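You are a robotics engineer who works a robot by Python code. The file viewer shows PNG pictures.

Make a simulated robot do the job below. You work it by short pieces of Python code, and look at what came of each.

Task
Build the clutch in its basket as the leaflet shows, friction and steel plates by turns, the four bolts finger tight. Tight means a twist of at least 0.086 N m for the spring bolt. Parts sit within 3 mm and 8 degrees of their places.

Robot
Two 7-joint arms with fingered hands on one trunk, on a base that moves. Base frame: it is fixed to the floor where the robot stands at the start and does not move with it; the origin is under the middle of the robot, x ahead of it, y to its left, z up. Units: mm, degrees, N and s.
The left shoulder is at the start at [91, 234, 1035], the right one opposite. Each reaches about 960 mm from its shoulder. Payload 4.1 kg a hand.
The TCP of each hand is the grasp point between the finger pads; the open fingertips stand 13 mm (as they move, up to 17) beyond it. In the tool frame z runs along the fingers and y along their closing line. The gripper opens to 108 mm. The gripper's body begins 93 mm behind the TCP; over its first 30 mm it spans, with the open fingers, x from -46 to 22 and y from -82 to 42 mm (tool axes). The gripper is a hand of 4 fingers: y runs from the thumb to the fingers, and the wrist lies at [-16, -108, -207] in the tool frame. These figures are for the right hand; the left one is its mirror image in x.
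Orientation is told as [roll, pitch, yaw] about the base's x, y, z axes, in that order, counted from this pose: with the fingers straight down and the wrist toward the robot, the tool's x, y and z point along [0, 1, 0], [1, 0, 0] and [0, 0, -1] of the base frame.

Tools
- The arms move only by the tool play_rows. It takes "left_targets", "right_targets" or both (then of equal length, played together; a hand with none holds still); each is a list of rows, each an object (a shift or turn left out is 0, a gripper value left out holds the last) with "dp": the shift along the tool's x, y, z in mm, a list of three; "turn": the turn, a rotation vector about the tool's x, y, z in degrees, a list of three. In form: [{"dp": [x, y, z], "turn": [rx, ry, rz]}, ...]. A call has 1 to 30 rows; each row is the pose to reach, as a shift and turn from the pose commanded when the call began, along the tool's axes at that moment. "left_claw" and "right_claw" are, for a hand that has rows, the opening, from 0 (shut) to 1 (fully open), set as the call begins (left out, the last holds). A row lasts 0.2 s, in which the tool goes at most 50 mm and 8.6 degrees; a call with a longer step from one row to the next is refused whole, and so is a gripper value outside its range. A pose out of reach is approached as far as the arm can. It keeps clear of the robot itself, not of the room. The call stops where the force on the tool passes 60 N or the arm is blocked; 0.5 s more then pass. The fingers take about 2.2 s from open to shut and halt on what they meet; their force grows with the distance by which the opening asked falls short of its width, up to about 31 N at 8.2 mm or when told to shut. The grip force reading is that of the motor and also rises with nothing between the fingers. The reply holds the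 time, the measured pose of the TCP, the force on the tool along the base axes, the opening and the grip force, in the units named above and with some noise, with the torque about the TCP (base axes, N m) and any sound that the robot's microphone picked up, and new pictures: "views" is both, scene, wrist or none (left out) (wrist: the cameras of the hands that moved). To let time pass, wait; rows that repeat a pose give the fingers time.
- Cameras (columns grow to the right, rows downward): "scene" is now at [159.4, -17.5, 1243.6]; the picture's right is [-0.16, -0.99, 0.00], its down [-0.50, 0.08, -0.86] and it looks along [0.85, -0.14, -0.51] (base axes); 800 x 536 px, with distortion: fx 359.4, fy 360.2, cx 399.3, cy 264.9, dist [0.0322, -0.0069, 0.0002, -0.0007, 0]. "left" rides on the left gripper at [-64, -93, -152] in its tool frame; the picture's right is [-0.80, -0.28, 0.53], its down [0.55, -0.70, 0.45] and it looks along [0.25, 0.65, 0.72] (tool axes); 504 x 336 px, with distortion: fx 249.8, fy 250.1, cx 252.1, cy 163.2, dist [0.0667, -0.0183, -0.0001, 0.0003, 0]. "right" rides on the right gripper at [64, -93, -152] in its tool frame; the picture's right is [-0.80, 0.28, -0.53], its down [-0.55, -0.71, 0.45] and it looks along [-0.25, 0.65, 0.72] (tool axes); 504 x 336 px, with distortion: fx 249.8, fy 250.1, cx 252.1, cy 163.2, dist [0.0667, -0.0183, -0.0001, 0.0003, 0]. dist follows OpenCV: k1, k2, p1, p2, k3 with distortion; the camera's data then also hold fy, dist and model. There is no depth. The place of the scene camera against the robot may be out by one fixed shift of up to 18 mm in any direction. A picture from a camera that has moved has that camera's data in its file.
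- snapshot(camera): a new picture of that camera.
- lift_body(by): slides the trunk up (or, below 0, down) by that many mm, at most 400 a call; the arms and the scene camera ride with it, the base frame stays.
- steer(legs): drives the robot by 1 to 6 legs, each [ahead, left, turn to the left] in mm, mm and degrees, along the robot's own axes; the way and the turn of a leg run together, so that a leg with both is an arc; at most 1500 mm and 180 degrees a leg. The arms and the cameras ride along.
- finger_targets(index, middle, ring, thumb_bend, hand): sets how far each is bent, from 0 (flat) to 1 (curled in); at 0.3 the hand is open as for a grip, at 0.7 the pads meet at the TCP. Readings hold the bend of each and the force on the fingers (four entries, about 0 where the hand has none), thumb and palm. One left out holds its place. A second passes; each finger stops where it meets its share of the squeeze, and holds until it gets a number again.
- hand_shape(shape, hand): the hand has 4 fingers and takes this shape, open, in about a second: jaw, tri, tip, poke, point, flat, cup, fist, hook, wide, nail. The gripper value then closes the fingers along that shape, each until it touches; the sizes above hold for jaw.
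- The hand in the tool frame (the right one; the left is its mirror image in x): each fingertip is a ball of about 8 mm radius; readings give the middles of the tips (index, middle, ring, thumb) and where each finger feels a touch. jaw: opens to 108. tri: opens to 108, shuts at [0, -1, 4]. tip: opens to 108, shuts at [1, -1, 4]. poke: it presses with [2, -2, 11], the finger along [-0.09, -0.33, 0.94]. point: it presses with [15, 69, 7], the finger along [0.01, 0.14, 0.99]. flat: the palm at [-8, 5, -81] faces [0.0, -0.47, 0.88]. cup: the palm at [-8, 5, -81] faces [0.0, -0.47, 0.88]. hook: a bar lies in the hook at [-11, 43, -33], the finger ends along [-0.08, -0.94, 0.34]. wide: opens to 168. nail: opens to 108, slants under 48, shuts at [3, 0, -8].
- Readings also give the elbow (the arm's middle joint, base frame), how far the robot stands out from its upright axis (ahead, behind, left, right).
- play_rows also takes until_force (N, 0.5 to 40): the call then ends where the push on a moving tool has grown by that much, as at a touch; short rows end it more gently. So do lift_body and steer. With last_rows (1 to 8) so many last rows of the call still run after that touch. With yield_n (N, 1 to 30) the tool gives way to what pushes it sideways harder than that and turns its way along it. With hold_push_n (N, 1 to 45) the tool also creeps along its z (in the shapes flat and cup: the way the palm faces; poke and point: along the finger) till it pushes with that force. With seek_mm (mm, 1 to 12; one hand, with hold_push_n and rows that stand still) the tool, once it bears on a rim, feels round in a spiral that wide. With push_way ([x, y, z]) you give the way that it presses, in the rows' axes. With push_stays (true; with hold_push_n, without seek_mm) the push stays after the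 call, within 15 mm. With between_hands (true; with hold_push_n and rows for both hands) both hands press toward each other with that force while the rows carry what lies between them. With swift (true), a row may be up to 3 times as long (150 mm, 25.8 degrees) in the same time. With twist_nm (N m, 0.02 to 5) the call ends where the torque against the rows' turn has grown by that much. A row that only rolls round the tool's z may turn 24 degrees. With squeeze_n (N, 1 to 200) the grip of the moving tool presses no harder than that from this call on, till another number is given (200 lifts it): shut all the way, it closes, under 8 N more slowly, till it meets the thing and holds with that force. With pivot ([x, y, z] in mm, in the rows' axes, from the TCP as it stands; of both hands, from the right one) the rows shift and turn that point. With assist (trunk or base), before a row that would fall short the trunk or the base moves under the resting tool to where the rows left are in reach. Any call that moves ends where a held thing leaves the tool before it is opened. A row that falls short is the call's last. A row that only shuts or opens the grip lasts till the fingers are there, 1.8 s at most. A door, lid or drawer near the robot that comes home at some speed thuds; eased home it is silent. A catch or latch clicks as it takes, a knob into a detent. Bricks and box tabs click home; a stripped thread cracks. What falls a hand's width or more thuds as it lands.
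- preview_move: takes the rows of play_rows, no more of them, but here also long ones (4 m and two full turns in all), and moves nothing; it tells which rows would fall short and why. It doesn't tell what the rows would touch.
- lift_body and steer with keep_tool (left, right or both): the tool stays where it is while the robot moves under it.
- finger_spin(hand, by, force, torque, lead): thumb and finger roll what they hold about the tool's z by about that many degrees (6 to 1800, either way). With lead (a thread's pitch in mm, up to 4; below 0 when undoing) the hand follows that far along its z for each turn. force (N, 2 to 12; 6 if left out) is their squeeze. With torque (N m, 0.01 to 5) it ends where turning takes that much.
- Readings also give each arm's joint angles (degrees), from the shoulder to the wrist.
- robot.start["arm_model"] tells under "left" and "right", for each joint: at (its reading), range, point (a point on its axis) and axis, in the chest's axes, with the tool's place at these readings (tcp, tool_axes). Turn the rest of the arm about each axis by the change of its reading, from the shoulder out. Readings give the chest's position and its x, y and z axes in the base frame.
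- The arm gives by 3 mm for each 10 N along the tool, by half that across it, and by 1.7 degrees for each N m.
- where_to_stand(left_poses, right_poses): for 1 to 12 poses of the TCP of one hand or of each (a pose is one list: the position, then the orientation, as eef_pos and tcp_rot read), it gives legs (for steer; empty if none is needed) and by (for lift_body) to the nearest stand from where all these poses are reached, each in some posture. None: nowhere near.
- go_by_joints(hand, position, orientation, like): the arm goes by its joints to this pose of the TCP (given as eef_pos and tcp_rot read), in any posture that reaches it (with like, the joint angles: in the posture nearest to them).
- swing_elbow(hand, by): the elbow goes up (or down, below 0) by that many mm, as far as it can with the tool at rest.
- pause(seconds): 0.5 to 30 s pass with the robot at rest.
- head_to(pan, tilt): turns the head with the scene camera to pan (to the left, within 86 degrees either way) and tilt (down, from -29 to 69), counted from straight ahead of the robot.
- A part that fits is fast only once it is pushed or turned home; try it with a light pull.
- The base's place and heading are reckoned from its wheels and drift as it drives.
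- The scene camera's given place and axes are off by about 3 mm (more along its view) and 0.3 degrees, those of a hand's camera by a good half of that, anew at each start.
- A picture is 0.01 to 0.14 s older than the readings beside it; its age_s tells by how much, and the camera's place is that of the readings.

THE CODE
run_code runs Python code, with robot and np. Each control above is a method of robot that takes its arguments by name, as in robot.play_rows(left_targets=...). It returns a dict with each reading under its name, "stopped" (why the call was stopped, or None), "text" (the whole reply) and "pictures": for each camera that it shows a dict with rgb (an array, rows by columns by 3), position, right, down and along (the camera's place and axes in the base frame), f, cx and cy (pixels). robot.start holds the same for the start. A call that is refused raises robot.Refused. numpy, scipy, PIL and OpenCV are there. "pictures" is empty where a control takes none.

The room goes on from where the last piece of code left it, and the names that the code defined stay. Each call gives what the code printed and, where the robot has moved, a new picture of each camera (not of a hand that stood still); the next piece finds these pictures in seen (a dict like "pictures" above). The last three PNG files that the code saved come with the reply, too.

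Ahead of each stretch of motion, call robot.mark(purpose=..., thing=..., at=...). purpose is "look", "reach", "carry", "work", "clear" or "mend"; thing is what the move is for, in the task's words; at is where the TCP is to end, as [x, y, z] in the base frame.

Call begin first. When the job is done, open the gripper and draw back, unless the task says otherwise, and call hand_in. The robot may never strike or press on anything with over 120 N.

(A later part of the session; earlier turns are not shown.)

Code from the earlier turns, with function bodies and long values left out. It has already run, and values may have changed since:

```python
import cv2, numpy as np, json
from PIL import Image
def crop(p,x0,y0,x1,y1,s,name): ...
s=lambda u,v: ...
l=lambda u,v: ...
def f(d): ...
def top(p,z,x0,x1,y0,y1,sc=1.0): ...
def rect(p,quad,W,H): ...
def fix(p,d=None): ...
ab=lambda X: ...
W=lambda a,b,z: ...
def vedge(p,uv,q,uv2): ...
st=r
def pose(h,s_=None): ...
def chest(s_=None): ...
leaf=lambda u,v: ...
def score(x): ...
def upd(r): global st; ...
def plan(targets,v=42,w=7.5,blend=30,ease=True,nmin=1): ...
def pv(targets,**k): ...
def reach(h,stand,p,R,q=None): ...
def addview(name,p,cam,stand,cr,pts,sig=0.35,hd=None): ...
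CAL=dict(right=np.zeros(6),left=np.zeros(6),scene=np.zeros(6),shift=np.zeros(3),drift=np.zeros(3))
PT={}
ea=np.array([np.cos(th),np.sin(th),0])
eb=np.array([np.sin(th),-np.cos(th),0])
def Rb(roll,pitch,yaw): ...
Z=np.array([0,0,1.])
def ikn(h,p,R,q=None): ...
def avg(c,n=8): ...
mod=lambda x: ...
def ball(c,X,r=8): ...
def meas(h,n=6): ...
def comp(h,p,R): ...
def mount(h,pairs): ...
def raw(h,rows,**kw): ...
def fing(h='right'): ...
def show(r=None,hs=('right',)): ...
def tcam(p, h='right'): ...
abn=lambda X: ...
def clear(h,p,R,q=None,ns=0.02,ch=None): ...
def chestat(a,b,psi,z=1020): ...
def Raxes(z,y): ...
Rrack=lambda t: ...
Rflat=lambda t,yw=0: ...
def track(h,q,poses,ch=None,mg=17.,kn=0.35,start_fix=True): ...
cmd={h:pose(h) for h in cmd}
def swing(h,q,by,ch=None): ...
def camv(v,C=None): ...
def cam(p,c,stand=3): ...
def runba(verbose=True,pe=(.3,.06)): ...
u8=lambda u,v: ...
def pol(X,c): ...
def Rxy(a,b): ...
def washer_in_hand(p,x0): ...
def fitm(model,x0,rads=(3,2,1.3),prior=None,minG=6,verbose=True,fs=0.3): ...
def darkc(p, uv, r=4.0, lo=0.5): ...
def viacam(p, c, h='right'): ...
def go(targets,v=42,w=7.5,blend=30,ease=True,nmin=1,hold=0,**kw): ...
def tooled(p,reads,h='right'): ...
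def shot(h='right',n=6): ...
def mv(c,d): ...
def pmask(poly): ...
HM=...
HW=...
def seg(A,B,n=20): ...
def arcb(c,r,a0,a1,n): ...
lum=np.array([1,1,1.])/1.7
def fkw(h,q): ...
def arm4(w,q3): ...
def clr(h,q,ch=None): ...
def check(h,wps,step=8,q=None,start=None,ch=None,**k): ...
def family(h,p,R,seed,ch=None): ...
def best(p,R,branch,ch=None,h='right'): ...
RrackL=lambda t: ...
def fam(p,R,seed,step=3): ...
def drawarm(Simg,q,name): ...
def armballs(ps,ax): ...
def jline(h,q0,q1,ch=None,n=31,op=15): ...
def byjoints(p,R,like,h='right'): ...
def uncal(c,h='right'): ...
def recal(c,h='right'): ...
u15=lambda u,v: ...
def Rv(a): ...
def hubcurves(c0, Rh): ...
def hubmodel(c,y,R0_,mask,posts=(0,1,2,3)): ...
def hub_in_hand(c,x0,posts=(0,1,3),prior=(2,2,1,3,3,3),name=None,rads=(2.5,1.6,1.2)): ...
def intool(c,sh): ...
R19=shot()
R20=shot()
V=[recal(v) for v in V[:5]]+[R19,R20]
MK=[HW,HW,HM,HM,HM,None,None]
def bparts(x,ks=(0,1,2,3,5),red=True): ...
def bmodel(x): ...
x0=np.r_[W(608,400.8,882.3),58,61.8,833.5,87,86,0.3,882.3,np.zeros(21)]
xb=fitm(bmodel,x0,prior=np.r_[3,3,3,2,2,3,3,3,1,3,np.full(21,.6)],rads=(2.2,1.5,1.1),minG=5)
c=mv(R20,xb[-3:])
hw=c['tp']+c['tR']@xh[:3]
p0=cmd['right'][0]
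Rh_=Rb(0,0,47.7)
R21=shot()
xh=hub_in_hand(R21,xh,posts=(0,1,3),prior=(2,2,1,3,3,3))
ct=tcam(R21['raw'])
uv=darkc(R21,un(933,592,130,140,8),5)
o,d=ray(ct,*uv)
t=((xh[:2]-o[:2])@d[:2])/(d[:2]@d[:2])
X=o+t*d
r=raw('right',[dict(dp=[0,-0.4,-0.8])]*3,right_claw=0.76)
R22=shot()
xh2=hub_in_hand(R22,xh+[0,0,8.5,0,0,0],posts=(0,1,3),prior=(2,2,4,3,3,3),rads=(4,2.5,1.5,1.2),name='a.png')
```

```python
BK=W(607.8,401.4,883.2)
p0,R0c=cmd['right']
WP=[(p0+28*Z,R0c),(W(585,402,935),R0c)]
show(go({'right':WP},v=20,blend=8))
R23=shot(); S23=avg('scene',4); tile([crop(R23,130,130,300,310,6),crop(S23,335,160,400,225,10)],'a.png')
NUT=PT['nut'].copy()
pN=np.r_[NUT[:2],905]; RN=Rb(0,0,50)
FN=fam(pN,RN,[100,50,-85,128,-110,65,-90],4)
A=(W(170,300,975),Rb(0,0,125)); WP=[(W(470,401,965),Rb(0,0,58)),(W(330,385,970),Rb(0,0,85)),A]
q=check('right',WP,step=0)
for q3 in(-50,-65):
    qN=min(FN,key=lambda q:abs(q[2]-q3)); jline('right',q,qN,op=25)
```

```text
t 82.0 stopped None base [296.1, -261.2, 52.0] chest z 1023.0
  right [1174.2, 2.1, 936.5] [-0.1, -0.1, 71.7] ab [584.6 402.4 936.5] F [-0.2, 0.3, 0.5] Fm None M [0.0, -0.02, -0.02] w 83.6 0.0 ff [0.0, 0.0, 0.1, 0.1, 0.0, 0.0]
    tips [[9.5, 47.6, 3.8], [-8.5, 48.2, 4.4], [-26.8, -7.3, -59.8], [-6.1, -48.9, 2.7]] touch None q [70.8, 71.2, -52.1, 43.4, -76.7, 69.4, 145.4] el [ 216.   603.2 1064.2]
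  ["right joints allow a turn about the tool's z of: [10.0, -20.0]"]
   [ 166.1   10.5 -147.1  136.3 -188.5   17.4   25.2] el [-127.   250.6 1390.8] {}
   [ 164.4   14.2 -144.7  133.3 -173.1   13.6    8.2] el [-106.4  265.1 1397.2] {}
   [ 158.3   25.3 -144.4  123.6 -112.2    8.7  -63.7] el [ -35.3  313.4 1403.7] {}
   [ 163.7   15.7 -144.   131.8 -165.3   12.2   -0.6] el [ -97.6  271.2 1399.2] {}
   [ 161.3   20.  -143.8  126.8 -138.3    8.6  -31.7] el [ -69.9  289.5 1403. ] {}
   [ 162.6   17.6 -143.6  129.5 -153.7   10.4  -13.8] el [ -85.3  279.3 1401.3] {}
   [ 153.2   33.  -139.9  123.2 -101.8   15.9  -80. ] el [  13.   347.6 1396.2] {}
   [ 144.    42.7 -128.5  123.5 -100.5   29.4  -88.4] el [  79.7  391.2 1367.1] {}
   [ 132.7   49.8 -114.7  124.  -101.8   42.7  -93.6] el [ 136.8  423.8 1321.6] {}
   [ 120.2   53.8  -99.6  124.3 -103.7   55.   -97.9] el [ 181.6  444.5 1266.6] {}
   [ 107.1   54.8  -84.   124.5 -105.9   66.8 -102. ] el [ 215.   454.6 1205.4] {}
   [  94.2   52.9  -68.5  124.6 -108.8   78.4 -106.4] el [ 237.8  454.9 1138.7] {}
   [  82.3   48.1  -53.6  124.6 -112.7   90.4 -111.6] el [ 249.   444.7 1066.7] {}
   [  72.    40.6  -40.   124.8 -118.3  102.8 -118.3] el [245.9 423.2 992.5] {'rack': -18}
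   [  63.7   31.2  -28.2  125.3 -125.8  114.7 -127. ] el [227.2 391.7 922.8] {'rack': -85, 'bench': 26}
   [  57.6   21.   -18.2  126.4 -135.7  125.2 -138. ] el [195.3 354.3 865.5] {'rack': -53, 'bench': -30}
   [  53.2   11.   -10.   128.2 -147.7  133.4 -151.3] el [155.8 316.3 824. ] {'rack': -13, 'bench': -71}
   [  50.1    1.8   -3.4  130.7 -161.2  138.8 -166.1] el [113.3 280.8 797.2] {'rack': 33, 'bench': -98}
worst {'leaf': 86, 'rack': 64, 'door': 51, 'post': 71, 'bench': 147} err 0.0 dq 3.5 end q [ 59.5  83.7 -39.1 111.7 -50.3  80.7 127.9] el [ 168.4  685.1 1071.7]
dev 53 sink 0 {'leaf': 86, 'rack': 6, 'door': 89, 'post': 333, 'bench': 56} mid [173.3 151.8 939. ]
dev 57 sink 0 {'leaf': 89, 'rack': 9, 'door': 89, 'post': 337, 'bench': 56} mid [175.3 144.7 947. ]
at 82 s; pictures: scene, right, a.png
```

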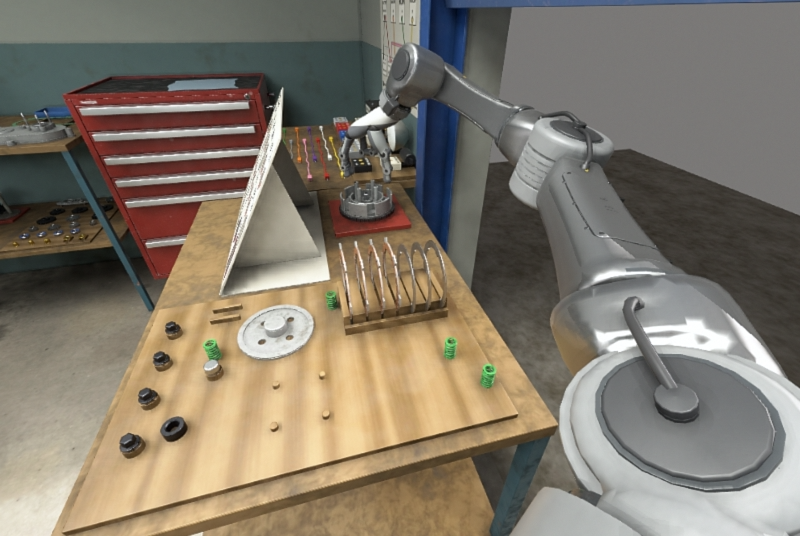

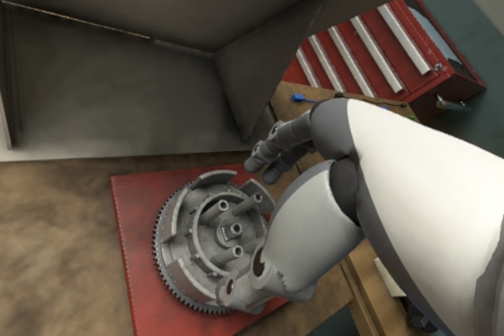

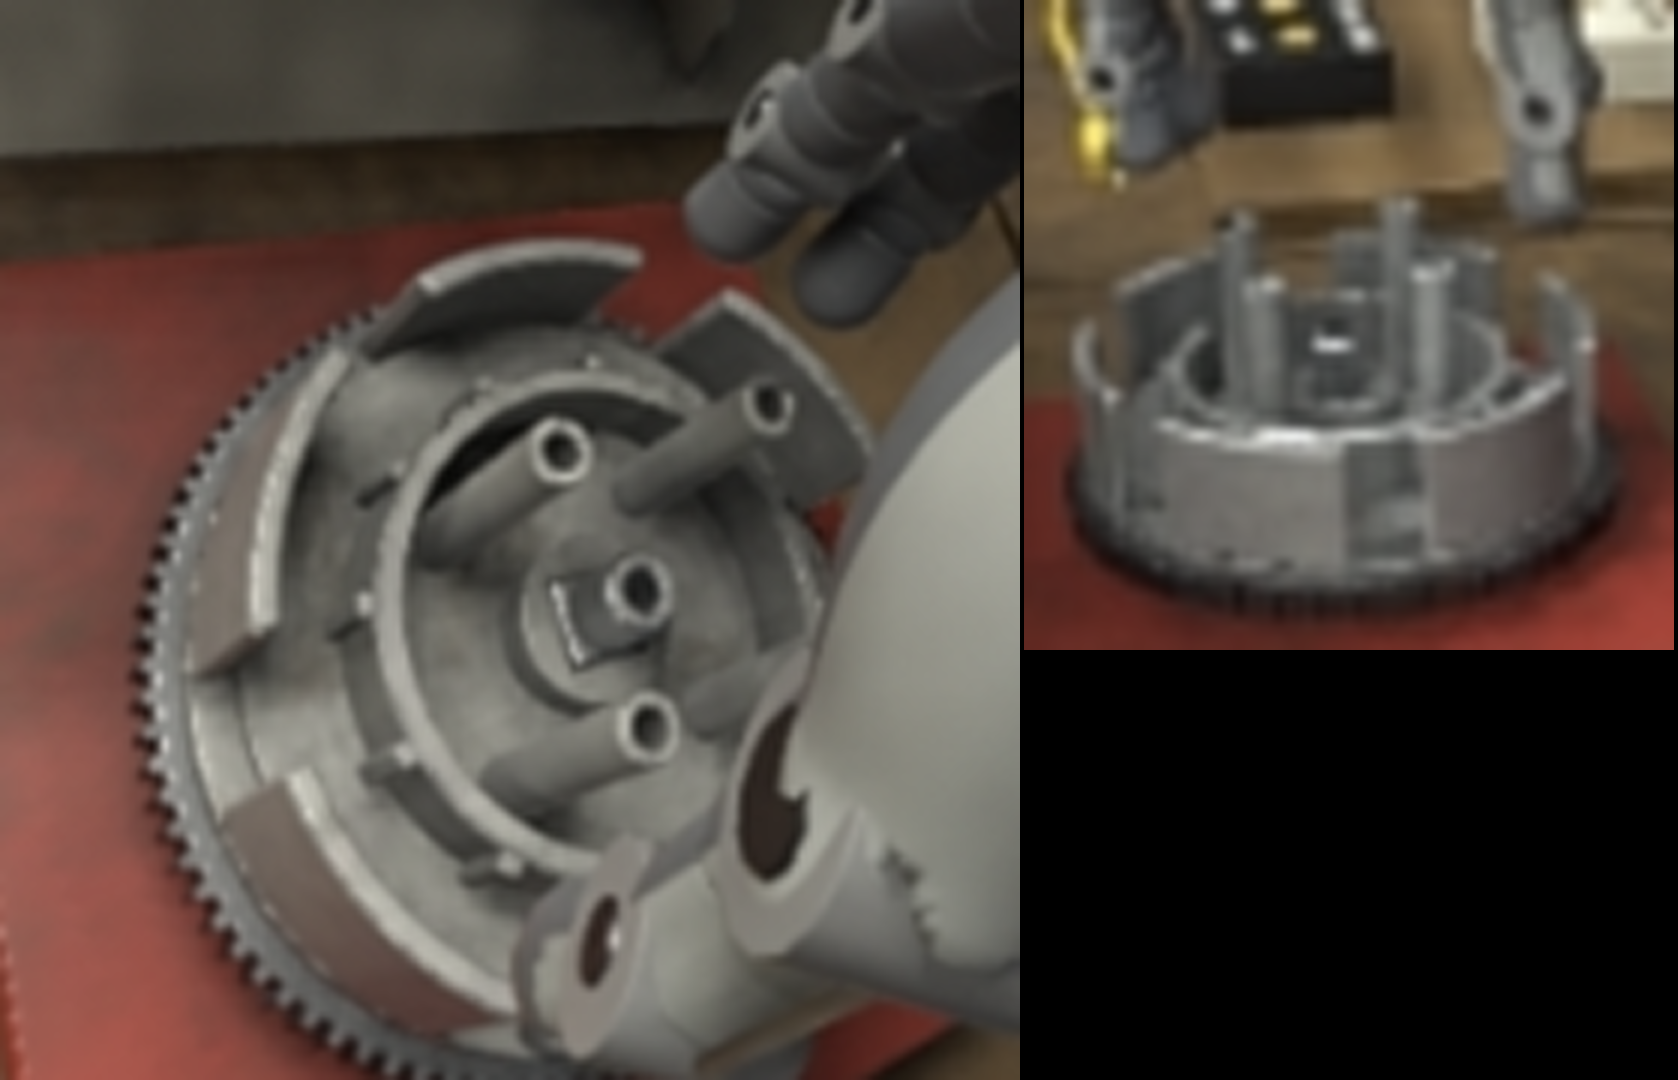

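```python
A=(W(140,240,985),Rb(0,0,128)); WP=[(W(470,401,965),Rb(0,0,58)),(W(300,370,972),Rb(0,0,90)),A]
q=check('right',WP,step=0)
for yw,q3 in[(50,-60),(65,-58),(65,-65)]:
    RN=Rb(0,0,yw); qN=min(family('right',pN,RN,[100,50,-85,128,-110,65,-90]),key=lambda q:abs(q[2]-q3)); print(yw,qN); jline('right',q,qN,op=25)
    q2=check('right',[(np.r_[NUT[:2],842],RN)],step=0,q=qN,start=(pN,RN))
    q2=check('right',[(np.r_[NUT[:2],880],RN),(W(190,260,975),Rb(0,0,45)),(W(330,390,975),Rb(0,0,20)),(W(500,401,960),Rb(0,0,3)),(W(590,401,930),Rb(0,0,0)),(W(608,401,884),Rb(0,0,0))],step=0,q=q2,start=(np.r_[NUT[:2],842],RN))
```

```text
worst {'leaf': 81, 'rack': 65, 'door': 51, 'post': 71, 'bench': 147} err 0.0 dq 3.5 end q [ 68.1  73.4 -42.5 112.2 -54.2  80.2 137.2] el [ 208.1  622.8 1065. ]
50 [  88.1   50.9  -60.9  124.6 -110.6   84.4 -108.8]
dev 50 sink 0 {'leaf': 102, 'rack': 63, 'door': 100, 'post': 335, 'bench': 56} mid [152.5 113.8 955.4]
worst {'leaf': 133, 'rack': 53, 'door': 134, 'post': 343, 'bench': 47} err 0.0 dq 1.5 end q [  82.6   49.   -65.3  126.6 -119.3   82.3 -106.1] el [ 249.2  448.4 1064.3]
worst {'leaf': 53, 'rack': 61, 'door': 14, 'post': 112, 'bench': 59} err 0.0 dq 3.0 end q [  73.    70.2  -59.8   53.8 -108.4   64.8 -149.9] el [ 220.4  595.3 1067.4]
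65 [  82.6   53.2  -56.7  123.  -106.8   76.7 -128.1]
dev 56 sink 0 {'leaf': 99, 'rack': 64, 'door': 103, 'post': 334, 'bench': 56} mid [150.3 107.4 963.9]
worst {'leaf': 140, 'rack': 28, 'door': 136, 'post': 336, 'bench': 47} err 0.0 dq 1.4 end q [  76.9   51.7  -60.6  124.9 -115.3   73.9 -126.1] el [ 248.9  477.5 1039.2]
worst {'leaf': 53, 'rack': 36, 'door': 16, 'post': 112, 'bench': 59} err 0.0 dq 3.0 end q [  71.3   69.6  -55.9   53.9 -110.7   66.2 -150.4] el [ 220.9  595.2 1060.5]
65 [  88.6   55.7  -64.3  123.  -105.1   70.8 -126. ]
dev 59 sink 0 {'leaf': 101, 'rack': 64, 'door': 92, 'post': 337, 'bench': 56} mid [151.2 103.7 966.7]
worst {'leaf': 141, 'rack': 64, 'door': 106, 'post': 337, 'bench': 47} err 0.0 dq 1.5 end q [  83.1   53.7  -68.1  124.9 -114.2   68.4 -122.9] el [ 247.4  477.3 1075.3]
worst {'leaf': 53, 'rack': 61, 'door': 11, 'post': 112, 'bench': 59} err 0.0 dq 3.0 end q [  76.    71.   -66.6   53.7 -104.5   62.5 -149.3] el [ 219.5  594.8 1079.2]
at 82 s; pictures: none, as the robot has not moved
```

```python
robot.mark(purpose='reach',thing='nut',at=np.r_[NUT[:2],842].round().tolist())
upd(robot.hand_shape(shape='tip',hand='right'))
show(go({'right':WP},right_claw=0.36))
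R24=shot()
RN=Rb(0,0,50); pN=np.r_[NUT[:2],890]; qN=min(family('right',pN,RN,[100,50,-85,128,-110,65,-90]),key=lambda q:abs(q[2]+62)); jline('right',st['right_joint angles'],qN,op=25)
show(byjoints(pN,RN,qN))
R25=shot(); crop(R25,170,170,280,290,9,'a.png'); crop(R24,0,0,504,336,3,'b.png');
```

```text
t 86.8 stopped None base [296.1, -261.2, 52.0] chest z 1023.8
  right [701.2, -31.9, 985.6] [0.0, -0.1, 151.7] ab [138.7 241.  985.6] F [0.1, -1.0, -0.5] Fm None M [-0.02, -0.02, -0.02] w 38.6 0.1 ff [0.0, 0.1, 0.0, 0.0, 0.1, 0.0]
    tips [[-0.1, 26.5, 3.8], [-9.7, -3.8, -50.3], [-27.1, -8.4, -60.4], [-2.4, -28.4, 2.4]] touch None q [67.7, 73.4, -42.2, 112.5, -54.5, 79.9, 137.3] el [ 208.   622.6 1064.8]
  ["right joints allow a turn about the tool's z of: [30.0, -310.0]"]
dev 51 sink 0 {'leaf': 103, 'rack': 62, 'door': 102, 'post': 336, 'bench': 42} mid [152.6 114.3 946.7]
t 91.4 stopped None base [296.1, -261.2, 52.0] chest z 1024.2
  right [611.6, 97.6, 889.6] [0.0, 0.0, 74.0] ab [109.5  86.3 889.6] F [0.6, -0.1, 0.1] Fm None M [0.0, 0.02, -0.01] w 38.8 0.0 ff [0.0, 0.1, 0.0, 0.0, 0.1, 0.1]
    tips [[-0.1, 26.5, 3.8], [-9.7, -3.8, -50.3], [-26.8, -6.6, -60.1], [-2.4, -28.4, 2.4]] touch None q [87.0, 50.4, -62.0, 125.9, -112.7, 84.1, -107.4] el [ 246.4  448.5 1096.1]
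at 91 s; pictures: scene, right, a.png, b.png
```

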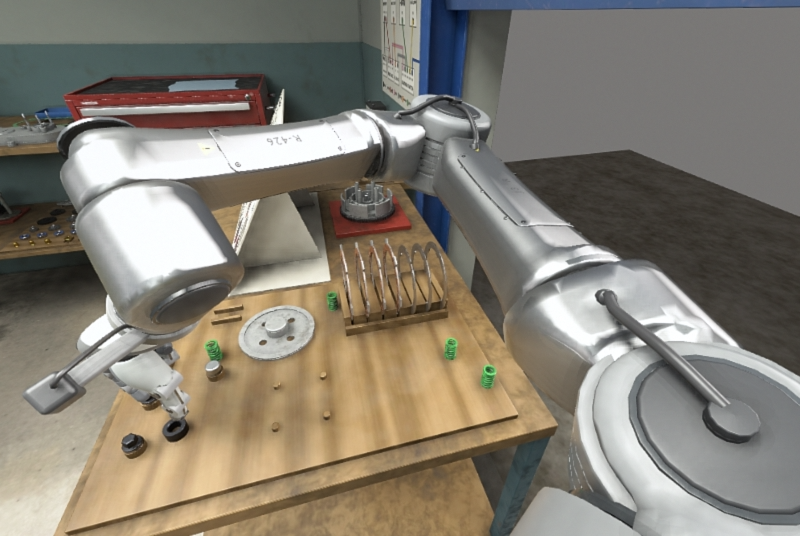

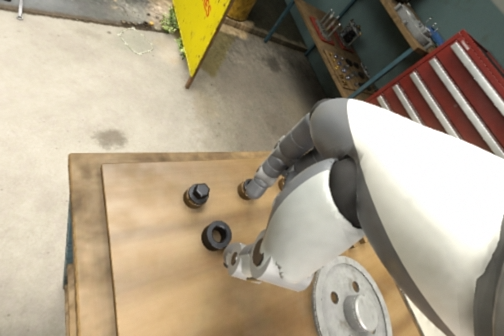

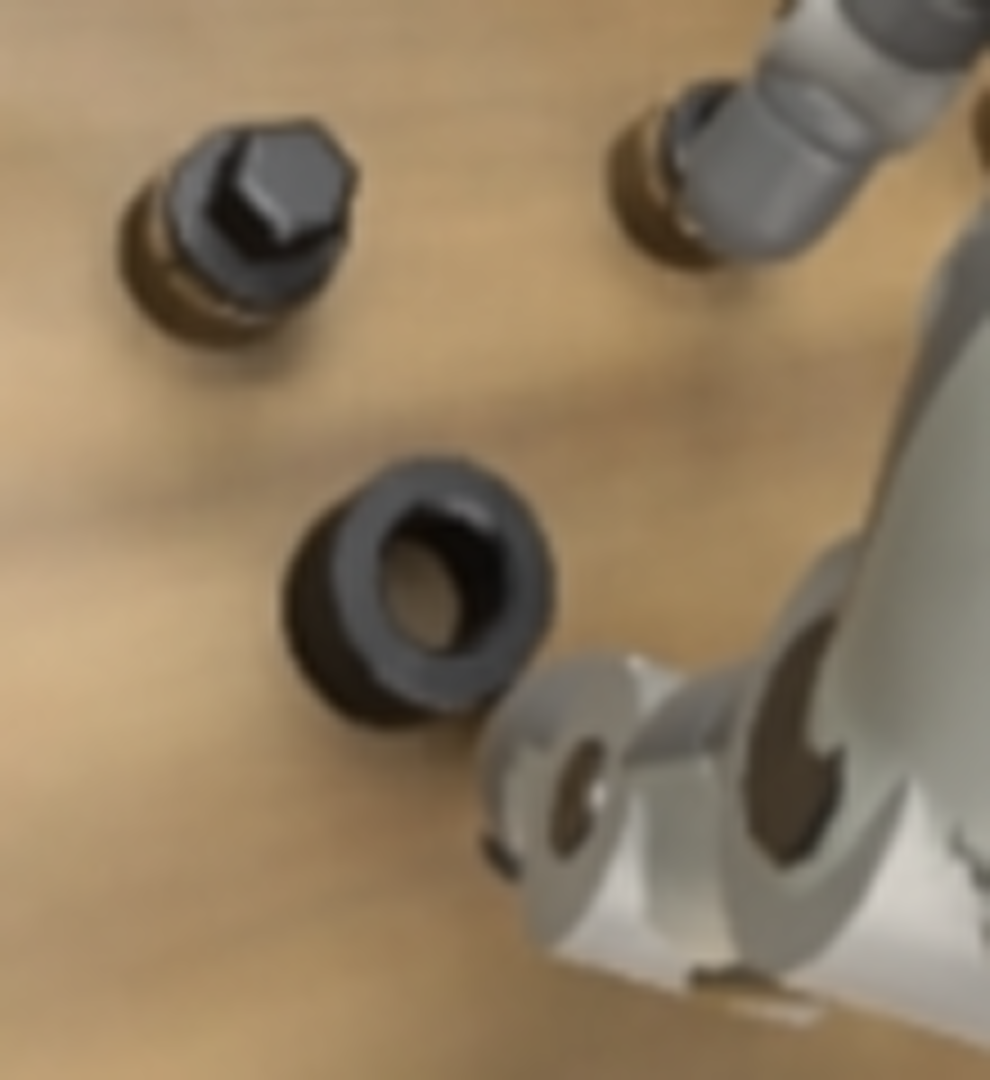

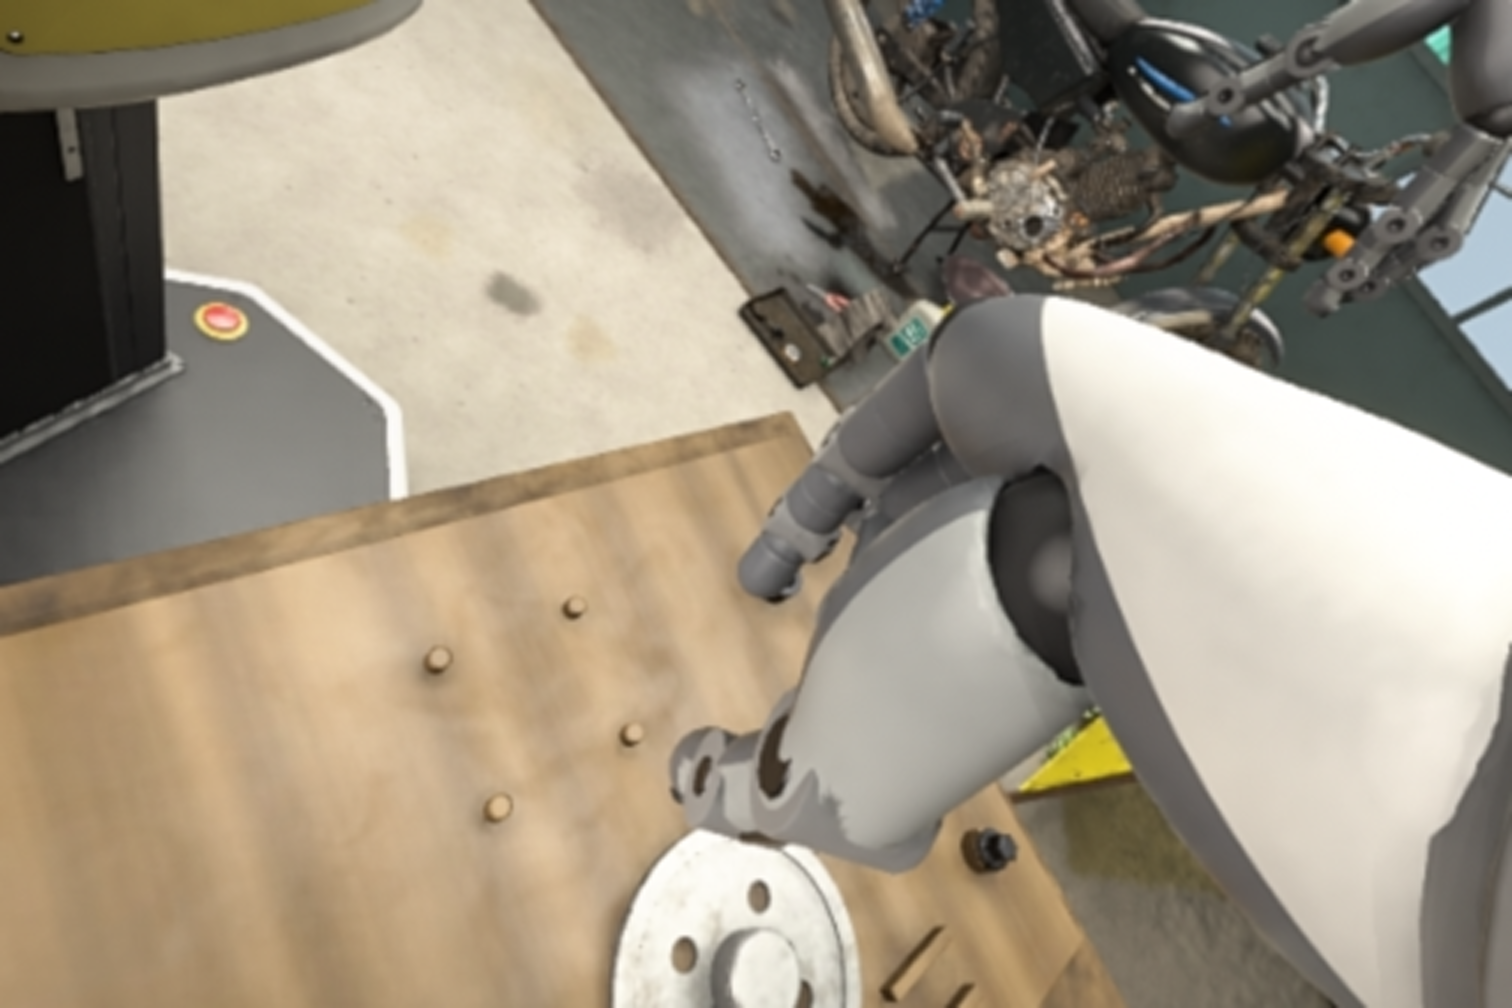

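```python
import subprocess
import inspect,types
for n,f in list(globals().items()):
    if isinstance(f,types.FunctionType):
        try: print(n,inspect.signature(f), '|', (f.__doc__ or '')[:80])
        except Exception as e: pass
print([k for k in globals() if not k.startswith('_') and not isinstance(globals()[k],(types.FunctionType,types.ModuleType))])
print(R25.keys())
crop(R25,0,0,504,336,3,'a.png')
```

```text
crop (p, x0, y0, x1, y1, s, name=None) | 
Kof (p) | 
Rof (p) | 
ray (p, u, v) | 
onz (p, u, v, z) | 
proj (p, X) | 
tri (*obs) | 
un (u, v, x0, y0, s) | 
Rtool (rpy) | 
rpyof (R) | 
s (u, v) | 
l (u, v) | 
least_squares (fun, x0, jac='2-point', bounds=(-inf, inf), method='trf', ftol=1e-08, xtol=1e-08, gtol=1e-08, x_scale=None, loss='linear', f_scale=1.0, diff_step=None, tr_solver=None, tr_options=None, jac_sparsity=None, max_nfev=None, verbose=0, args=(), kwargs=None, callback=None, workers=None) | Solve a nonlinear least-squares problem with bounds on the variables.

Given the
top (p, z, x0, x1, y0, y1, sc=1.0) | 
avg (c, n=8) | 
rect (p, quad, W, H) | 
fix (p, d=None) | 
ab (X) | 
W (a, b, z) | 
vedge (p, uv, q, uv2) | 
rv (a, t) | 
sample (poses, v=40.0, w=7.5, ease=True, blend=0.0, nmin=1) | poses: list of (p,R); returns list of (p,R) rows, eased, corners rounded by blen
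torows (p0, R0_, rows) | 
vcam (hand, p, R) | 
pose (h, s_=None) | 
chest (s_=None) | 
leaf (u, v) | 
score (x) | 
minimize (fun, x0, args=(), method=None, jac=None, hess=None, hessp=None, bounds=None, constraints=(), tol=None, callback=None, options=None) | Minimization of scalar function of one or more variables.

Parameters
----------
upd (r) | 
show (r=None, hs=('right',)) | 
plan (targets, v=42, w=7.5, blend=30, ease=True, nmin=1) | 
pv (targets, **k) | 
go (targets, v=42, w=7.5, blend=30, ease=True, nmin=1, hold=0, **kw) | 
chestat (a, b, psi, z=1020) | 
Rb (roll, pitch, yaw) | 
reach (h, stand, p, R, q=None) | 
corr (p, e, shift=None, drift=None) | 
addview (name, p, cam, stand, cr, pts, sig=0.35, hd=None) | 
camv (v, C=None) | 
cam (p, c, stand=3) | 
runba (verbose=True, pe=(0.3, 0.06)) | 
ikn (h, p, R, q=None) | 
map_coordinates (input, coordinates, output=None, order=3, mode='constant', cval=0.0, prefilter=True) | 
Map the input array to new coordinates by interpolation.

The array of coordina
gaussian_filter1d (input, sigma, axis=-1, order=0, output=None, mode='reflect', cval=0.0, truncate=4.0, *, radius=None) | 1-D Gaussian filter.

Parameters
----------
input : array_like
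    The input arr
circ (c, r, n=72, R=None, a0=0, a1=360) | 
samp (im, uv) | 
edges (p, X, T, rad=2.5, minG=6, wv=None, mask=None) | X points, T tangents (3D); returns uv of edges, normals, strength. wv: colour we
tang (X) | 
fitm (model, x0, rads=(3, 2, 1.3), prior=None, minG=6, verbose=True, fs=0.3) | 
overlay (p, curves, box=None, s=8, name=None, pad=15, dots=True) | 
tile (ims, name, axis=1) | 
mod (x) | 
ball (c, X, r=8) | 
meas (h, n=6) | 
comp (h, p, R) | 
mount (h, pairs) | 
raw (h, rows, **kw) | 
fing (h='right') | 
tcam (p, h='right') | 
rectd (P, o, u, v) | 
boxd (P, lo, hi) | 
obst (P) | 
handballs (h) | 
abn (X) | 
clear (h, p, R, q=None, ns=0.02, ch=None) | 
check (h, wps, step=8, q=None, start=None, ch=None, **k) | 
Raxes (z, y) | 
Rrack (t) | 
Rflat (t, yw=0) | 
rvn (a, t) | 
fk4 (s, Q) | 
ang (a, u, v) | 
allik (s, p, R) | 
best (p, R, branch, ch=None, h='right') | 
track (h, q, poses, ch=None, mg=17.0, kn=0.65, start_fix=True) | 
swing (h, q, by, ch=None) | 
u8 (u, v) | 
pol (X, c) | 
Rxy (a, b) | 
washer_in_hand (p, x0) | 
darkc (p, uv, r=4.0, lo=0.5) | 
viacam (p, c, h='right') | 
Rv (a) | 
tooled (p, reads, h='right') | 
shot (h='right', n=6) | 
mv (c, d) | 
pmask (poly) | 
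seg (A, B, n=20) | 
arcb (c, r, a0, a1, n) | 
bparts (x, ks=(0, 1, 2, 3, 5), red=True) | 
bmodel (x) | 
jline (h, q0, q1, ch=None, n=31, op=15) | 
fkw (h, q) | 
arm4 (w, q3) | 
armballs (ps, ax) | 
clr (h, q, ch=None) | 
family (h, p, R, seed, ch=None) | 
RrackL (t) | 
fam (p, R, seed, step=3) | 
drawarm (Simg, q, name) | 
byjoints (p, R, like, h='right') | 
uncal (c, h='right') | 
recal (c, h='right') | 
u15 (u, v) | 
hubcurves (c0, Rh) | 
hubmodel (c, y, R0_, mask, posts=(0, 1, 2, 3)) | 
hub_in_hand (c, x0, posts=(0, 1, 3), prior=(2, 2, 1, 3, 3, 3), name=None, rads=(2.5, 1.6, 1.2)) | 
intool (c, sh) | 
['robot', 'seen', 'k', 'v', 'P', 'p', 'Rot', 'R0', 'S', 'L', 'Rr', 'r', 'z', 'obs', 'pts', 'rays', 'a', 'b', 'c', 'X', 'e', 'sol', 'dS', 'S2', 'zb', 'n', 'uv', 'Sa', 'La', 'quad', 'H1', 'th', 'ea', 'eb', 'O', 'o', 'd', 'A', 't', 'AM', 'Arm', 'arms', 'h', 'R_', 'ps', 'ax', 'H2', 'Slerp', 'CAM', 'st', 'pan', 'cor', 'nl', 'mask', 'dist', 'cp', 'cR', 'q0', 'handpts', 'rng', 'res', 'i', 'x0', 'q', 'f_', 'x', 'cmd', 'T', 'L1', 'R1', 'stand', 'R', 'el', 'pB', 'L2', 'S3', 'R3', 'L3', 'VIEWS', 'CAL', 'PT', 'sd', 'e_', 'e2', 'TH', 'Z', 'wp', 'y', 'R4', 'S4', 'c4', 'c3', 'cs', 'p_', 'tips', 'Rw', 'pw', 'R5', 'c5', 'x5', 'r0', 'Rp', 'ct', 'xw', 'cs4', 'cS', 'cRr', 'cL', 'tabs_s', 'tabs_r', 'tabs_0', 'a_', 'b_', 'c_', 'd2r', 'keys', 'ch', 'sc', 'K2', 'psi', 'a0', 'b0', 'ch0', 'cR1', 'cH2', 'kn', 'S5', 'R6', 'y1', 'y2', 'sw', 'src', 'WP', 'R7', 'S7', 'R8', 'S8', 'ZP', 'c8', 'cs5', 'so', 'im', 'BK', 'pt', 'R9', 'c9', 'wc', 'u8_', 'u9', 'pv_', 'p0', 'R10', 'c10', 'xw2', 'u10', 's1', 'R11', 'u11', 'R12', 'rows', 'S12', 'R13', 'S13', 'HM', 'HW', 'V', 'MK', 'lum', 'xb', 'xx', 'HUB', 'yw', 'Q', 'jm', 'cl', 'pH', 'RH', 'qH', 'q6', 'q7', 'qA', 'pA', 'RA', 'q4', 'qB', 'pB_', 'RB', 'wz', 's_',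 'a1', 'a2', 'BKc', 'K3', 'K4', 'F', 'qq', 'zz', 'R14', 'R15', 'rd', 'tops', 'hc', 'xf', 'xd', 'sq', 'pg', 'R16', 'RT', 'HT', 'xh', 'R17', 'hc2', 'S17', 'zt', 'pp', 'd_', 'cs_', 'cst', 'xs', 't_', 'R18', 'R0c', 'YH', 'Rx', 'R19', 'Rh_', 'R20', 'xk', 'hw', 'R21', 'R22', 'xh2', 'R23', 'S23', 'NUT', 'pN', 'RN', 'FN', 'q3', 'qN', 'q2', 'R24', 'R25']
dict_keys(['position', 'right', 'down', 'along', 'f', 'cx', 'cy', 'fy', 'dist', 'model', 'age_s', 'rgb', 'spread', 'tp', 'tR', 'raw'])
at 91 s; pictures: a.png
```

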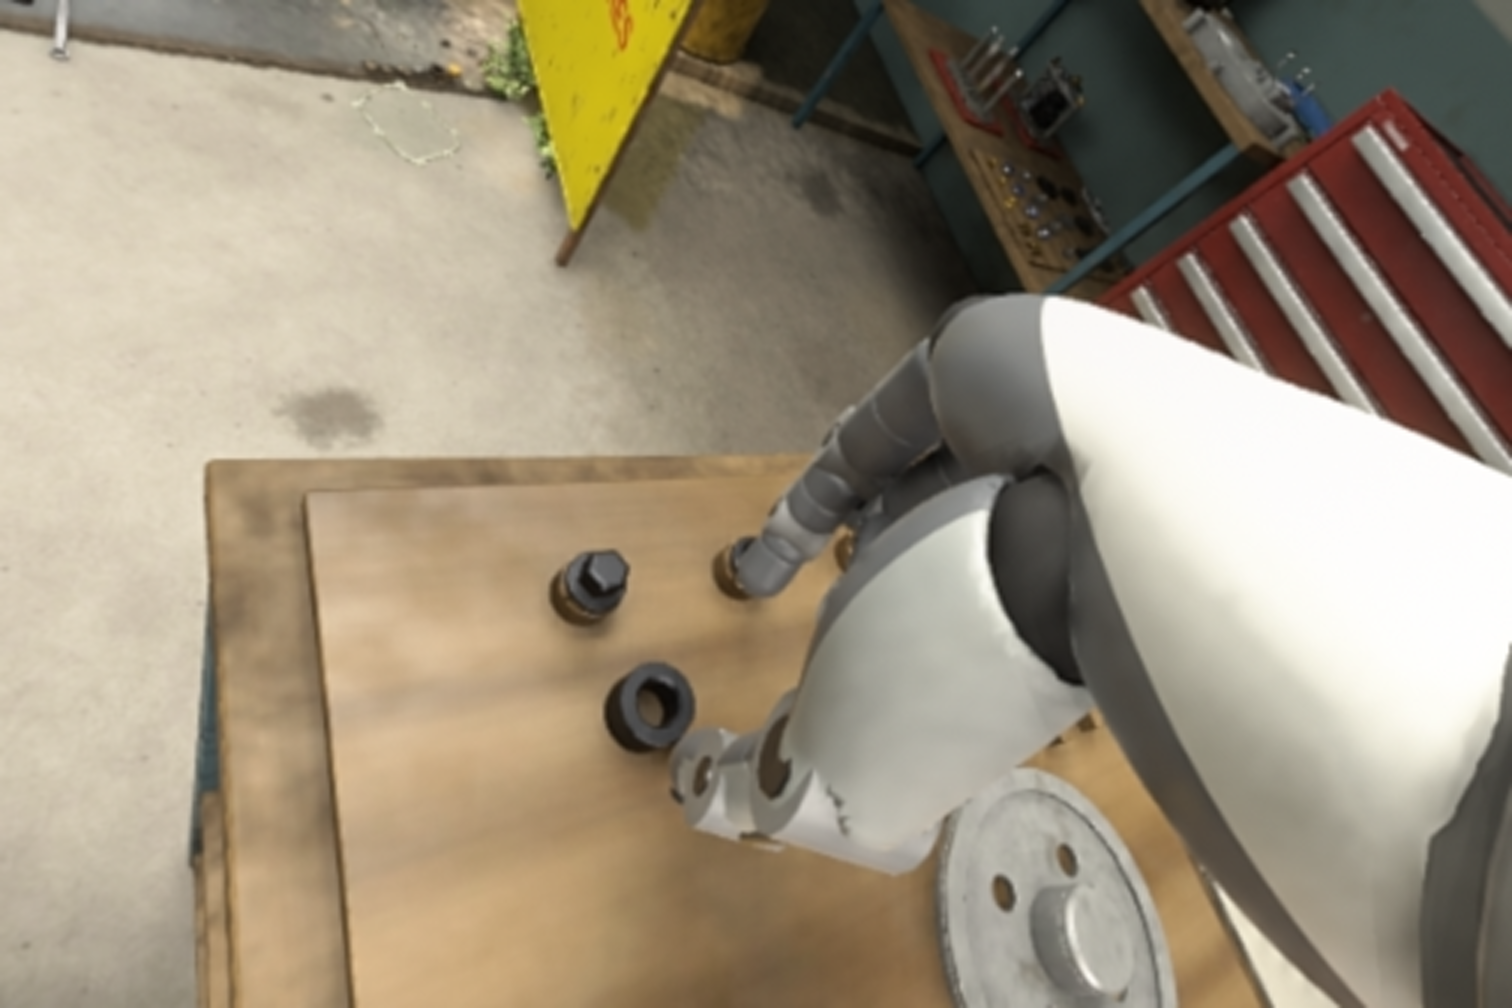

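```python
im=crop(R25,180,175,250,260,12)
im=np.clip(255*(im/255.)**0.6,0,255).astype(np.uint8)
Image.fromarray(im).save('a.png')
print(cmd['right'][0],ab(cmd['right'][0]),ab(R25['tp']),ab(NUT), R25['spread'])
print(lum, CAL)
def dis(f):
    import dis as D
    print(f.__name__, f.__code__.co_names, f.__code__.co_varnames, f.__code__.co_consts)
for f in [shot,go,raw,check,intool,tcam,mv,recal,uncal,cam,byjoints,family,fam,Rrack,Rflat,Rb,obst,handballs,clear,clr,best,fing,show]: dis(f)
```

```text
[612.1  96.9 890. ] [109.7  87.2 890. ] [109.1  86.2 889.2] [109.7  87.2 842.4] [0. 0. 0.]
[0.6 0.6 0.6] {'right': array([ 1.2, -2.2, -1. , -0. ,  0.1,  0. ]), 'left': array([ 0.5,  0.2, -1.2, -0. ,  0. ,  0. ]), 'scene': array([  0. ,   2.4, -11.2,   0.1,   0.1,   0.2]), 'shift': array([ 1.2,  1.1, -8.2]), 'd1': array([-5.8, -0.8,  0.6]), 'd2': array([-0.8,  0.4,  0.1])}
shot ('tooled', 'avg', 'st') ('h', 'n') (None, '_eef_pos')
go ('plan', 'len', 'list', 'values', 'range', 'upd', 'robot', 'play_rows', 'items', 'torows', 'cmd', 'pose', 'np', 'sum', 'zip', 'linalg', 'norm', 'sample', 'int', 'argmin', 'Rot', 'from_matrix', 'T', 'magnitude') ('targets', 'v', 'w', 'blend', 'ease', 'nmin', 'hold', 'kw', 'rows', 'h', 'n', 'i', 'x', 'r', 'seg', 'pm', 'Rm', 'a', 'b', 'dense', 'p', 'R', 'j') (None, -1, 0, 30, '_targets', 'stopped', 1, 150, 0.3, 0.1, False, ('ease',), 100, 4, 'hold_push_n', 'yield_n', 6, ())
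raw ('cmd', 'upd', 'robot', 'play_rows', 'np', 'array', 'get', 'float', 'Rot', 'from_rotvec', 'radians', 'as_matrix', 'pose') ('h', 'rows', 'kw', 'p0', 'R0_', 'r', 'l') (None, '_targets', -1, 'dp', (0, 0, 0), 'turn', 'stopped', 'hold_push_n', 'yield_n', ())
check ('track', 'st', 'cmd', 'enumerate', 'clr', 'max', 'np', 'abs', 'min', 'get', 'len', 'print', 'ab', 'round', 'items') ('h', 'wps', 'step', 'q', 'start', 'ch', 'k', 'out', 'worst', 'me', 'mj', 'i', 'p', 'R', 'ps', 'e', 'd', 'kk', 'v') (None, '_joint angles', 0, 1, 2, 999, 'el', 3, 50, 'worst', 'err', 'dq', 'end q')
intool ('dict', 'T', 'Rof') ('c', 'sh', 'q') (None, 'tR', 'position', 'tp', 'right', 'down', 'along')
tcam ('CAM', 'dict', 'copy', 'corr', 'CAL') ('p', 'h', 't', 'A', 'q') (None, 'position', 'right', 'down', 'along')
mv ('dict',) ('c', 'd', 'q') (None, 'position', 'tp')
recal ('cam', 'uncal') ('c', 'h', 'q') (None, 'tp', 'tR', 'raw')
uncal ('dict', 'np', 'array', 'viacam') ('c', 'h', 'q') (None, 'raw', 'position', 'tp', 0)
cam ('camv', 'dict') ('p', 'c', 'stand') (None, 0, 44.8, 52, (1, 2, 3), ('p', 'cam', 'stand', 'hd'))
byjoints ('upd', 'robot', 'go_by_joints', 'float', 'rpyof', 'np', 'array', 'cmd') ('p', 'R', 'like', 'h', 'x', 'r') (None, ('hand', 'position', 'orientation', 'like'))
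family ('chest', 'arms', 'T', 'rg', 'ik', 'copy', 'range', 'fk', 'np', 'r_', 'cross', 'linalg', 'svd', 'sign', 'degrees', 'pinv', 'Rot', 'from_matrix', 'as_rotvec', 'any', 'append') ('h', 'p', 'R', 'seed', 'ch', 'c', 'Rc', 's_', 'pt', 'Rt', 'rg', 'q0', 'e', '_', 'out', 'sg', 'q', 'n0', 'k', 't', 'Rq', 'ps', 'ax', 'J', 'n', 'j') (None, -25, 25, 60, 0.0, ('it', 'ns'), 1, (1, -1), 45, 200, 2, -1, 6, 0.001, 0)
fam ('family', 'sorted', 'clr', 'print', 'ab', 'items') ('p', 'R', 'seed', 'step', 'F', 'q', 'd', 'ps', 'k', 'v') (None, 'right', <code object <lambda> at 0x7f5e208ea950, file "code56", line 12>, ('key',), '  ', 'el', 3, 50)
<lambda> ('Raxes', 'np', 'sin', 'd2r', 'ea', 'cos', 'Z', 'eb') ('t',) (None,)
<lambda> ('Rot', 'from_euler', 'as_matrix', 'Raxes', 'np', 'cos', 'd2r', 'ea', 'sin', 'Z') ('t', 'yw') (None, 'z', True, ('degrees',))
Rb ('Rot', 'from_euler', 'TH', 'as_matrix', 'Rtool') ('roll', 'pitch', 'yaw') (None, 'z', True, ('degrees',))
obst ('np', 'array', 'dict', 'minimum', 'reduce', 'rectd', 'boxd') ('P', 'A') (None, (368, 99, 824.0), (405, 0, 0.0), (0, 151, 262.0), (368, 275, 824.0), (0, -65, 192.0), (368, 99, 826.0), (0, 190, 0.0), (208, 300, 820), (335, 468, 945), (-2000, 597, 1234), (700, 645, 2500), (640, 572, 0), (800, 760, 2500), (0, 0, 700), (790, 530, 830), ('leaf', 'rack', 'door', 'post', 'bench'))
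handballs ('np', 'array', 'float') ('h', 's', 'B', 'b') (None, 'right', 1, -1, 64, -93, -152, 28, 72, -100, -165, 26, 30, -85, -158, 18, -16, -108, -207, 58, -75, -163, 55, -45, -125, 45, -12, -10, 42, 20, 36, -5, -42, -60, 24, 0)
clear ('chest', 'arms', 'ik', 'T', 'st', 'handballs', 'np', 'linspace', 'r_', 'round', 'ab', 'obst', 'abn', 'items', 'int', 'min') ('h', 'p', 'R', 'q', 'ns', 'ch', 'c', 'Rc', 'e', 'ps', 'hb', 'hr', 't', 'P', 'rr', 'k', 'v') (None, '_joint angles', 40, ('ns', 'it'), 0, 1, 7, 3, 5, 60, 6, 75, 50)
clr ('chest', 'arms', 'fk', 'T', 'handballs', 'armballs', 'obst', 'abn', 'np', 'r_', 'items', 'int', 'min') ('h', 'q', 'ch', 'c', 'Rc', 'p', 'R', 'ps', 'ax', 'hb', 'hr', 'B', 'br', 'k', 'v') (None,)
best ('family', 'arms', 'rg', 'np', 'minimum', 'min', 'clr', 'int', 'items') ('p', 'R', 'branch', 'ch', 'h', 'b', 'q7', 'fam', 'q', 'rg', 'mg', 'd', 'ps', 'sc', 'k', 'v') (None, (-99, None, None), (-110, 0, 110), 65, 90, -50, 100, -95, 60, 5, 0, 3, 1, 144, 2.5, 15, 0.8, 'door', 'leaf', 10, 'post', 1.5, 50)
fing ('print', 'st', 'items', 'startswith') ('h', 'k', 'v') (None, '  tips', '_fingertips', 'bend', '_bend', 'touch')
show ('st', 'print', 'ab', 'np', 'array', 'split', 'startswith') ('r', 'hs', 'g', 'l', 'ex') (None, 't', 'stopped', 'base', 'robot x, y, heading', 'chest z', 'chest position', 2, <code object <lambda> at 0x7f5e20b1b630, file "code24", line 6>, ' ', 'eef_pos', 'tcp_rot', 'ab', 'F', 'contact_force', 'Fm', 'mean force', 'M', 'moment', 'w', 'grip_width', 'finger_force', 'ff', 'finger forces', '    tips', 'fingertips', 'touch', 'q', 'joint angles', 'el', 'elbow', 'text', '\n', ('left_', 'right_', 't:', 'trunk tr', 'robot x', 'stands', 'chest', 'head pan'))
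at 91 s; pictures: a.png
```

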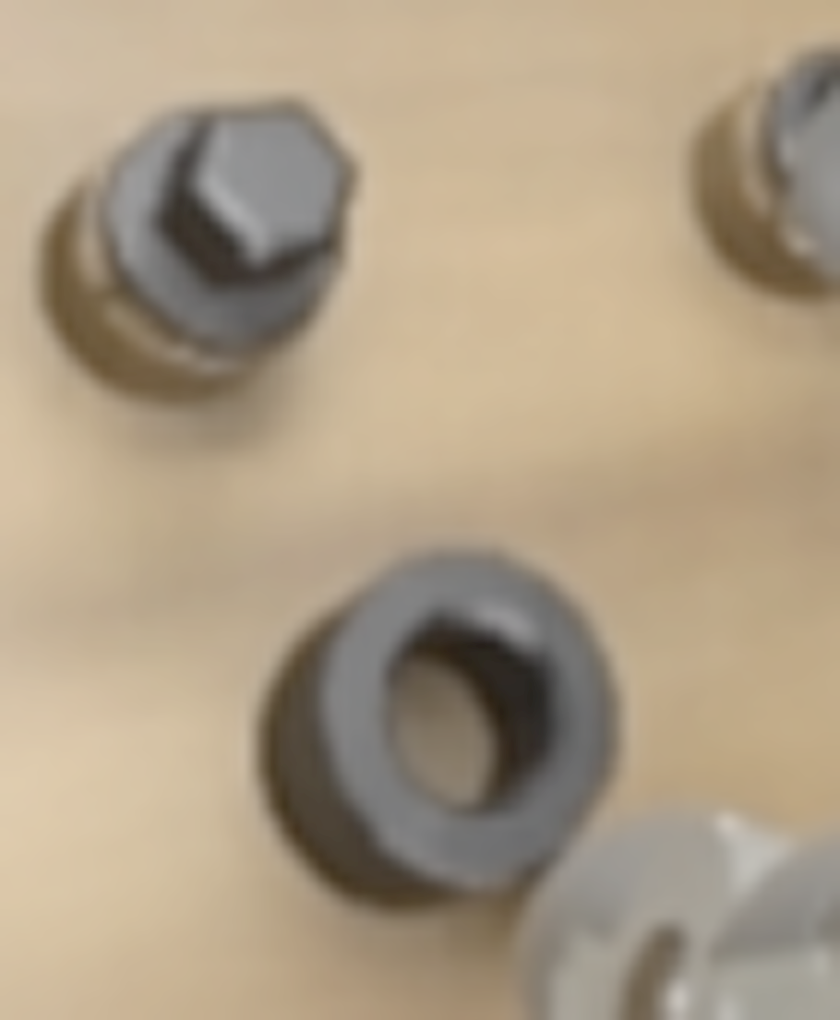

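```python
def sil(c,ctr,r,z,far,half=80,n=30):
    v=np.array(ctr[:2])-np.array(c['position'][:2]); a0=np.degrees(np.arctan2(v[1],v[0]))+(0 if far else 180)
    return circ([ctr[0],ctr[1],z],r,n,a0=a0-half,a1=a0+half)
def nutm(x,c=R25,zb=829.8,mask=None):
    return [(c,sil(c,x,x[2],zb+x[3],True,85),-lum,mask),(c,sil(c,x,x[2],zb,False,85),-lum,mask),(c,sil(c,x,x[4],zb,True,50,14),lum,mask),(c,sil(c,x,x[5],zb+x[3],False,50,14),lum,mask)]
# which side is which
print(proj(R25,[[*NUT[:2],829.8],[*NUT[:2],842.4]]))
x0=[*onz(R25,*un(470,720,180,175,12),840.5)[:2],12.5,10,6.7,7.2]
mk=pmask([(222,246),(234,240),(250,240),(250,262),(220,262)])
xn=fitm(lambda x:nutm(x,mask=mk),x0,rads=(3,2,1.3))
print(ab([*xn[:2],0]), ab(R25['position']))
overlay(R25,[m[1] for m in nutm(xn)]+[circ([*xn[:2],829.8+xn[3]],xn[2])],s=14,name='a.png');
```

```text
[[212.8 237. ]
 [218.9 233.5]]
fit [612.63, 96.89, 11.81, 12.51, 7.18, 6.61] sd [0.28, 0.21, 0.23, 1.0, 0.35, 0.28] n [27, 30, 14, 12] med 0.1
[110.1  87.3   0. ] [   0.6  115.  1043.5]
at 91 s; pictures: a.png
```

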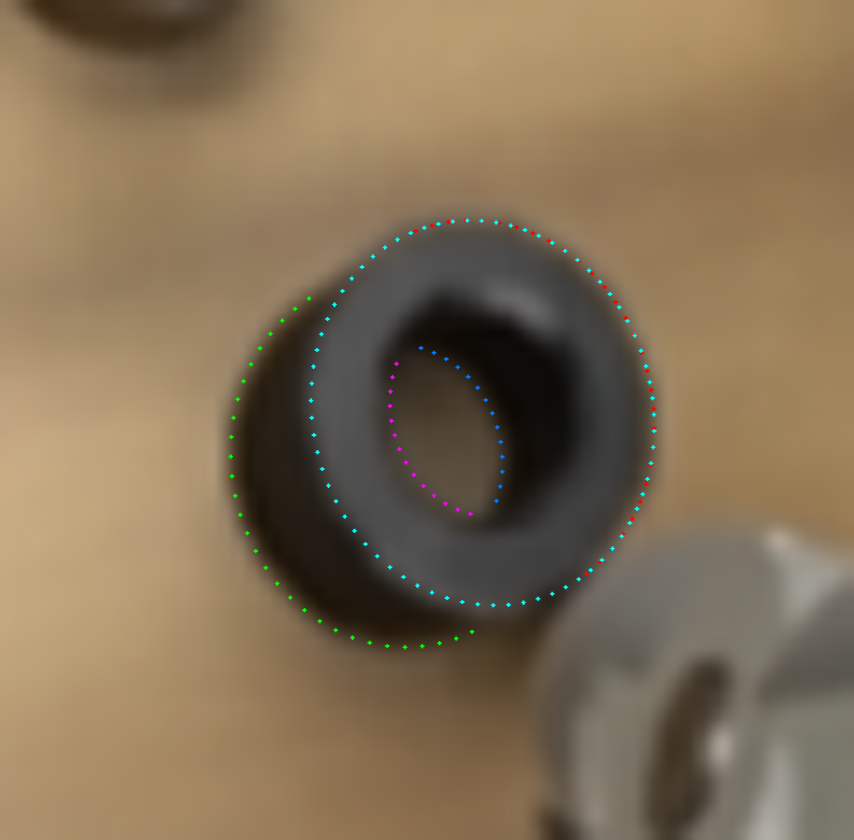

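```python
RN=Rb(0,0,50)
nut_c=np.array([*xn[:2],0])+(cmd['right'][0]-R25['tp'])*[1,1,0]+0.3*ea
pg=nut_c-RN@np.array([-0.6,-1.0,0]); pg[2]=841.8
print(ab(pg))
robot.mark(purpose='reach',thing='nut',at=[float(v) for v in pg])
go({'right':[(pg+[0,0,14],RN)]},v=20)
go({'right':[(pg,RN)]},v=4,ease=False,until_force=2.5)
show()
R26=shot()
xq=fitm(lambda x:nutm(x,R26),xn,rads=(3,2,1.3),prior=[3,3,.1,.1,.1,.1])
print('nut in tool',R26['tR'].T@(np.array([*xq[:2],842])-R26['tp']))
overlay(R26,[m[1] for m in nutm(xq,R26)],s=8,name='a.png',pad=45);
```

```text
[111.2  87.2 841.8]
t 94.0 stopped stopped in row 4 (right hand): the force on the tool changed by as much as was asked; the commanded pose now lies on the row's line, as far along as the tool got base [296.1, -261.2, 52.0] chest z 1024.2
  right [613.4, 98.0, 842.0] [0.1, 0.0, 73.9] ab [111.3  86.7 842. ] F [-0.4, 0.5, -0.3] Fm None M [0.03, -0.01, 0.02] w 38.8 0.1 ff [0.0, 0.1, 0.0, 0.0, 0.0, 0.0]
    tips [[-0.1, 26.5, 3.8], [-9.7, -3.8, -50.3], [-26.8, -6.6, -60.1], [-2.4, -28.4, 2.4]] touch None q [82.7, 49.1, -65.3, 126.9, -119.3, 82.3, -105.7] el [ 250.1  448.9 1067. ]
  ["right joints allow a turn about the tool's z of: [310.0, -40.0]", "stopped in row 4 (right hand): the force on the tool changed by as much as was asked; the commanded pose now lies on the row's line, as far along as the tool got"]
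fit [612.42, 96.71, 11.83, 12.49, 7.21, 6.63] sd [0.1, 0.11, 0.06, 0.1, 0.09, 0.09] n [30, 30, 14, 9] med 0.11
nut in tool [-0.2 -2.   0. ]
at 94 s; pictures: scene, right, a.png
```

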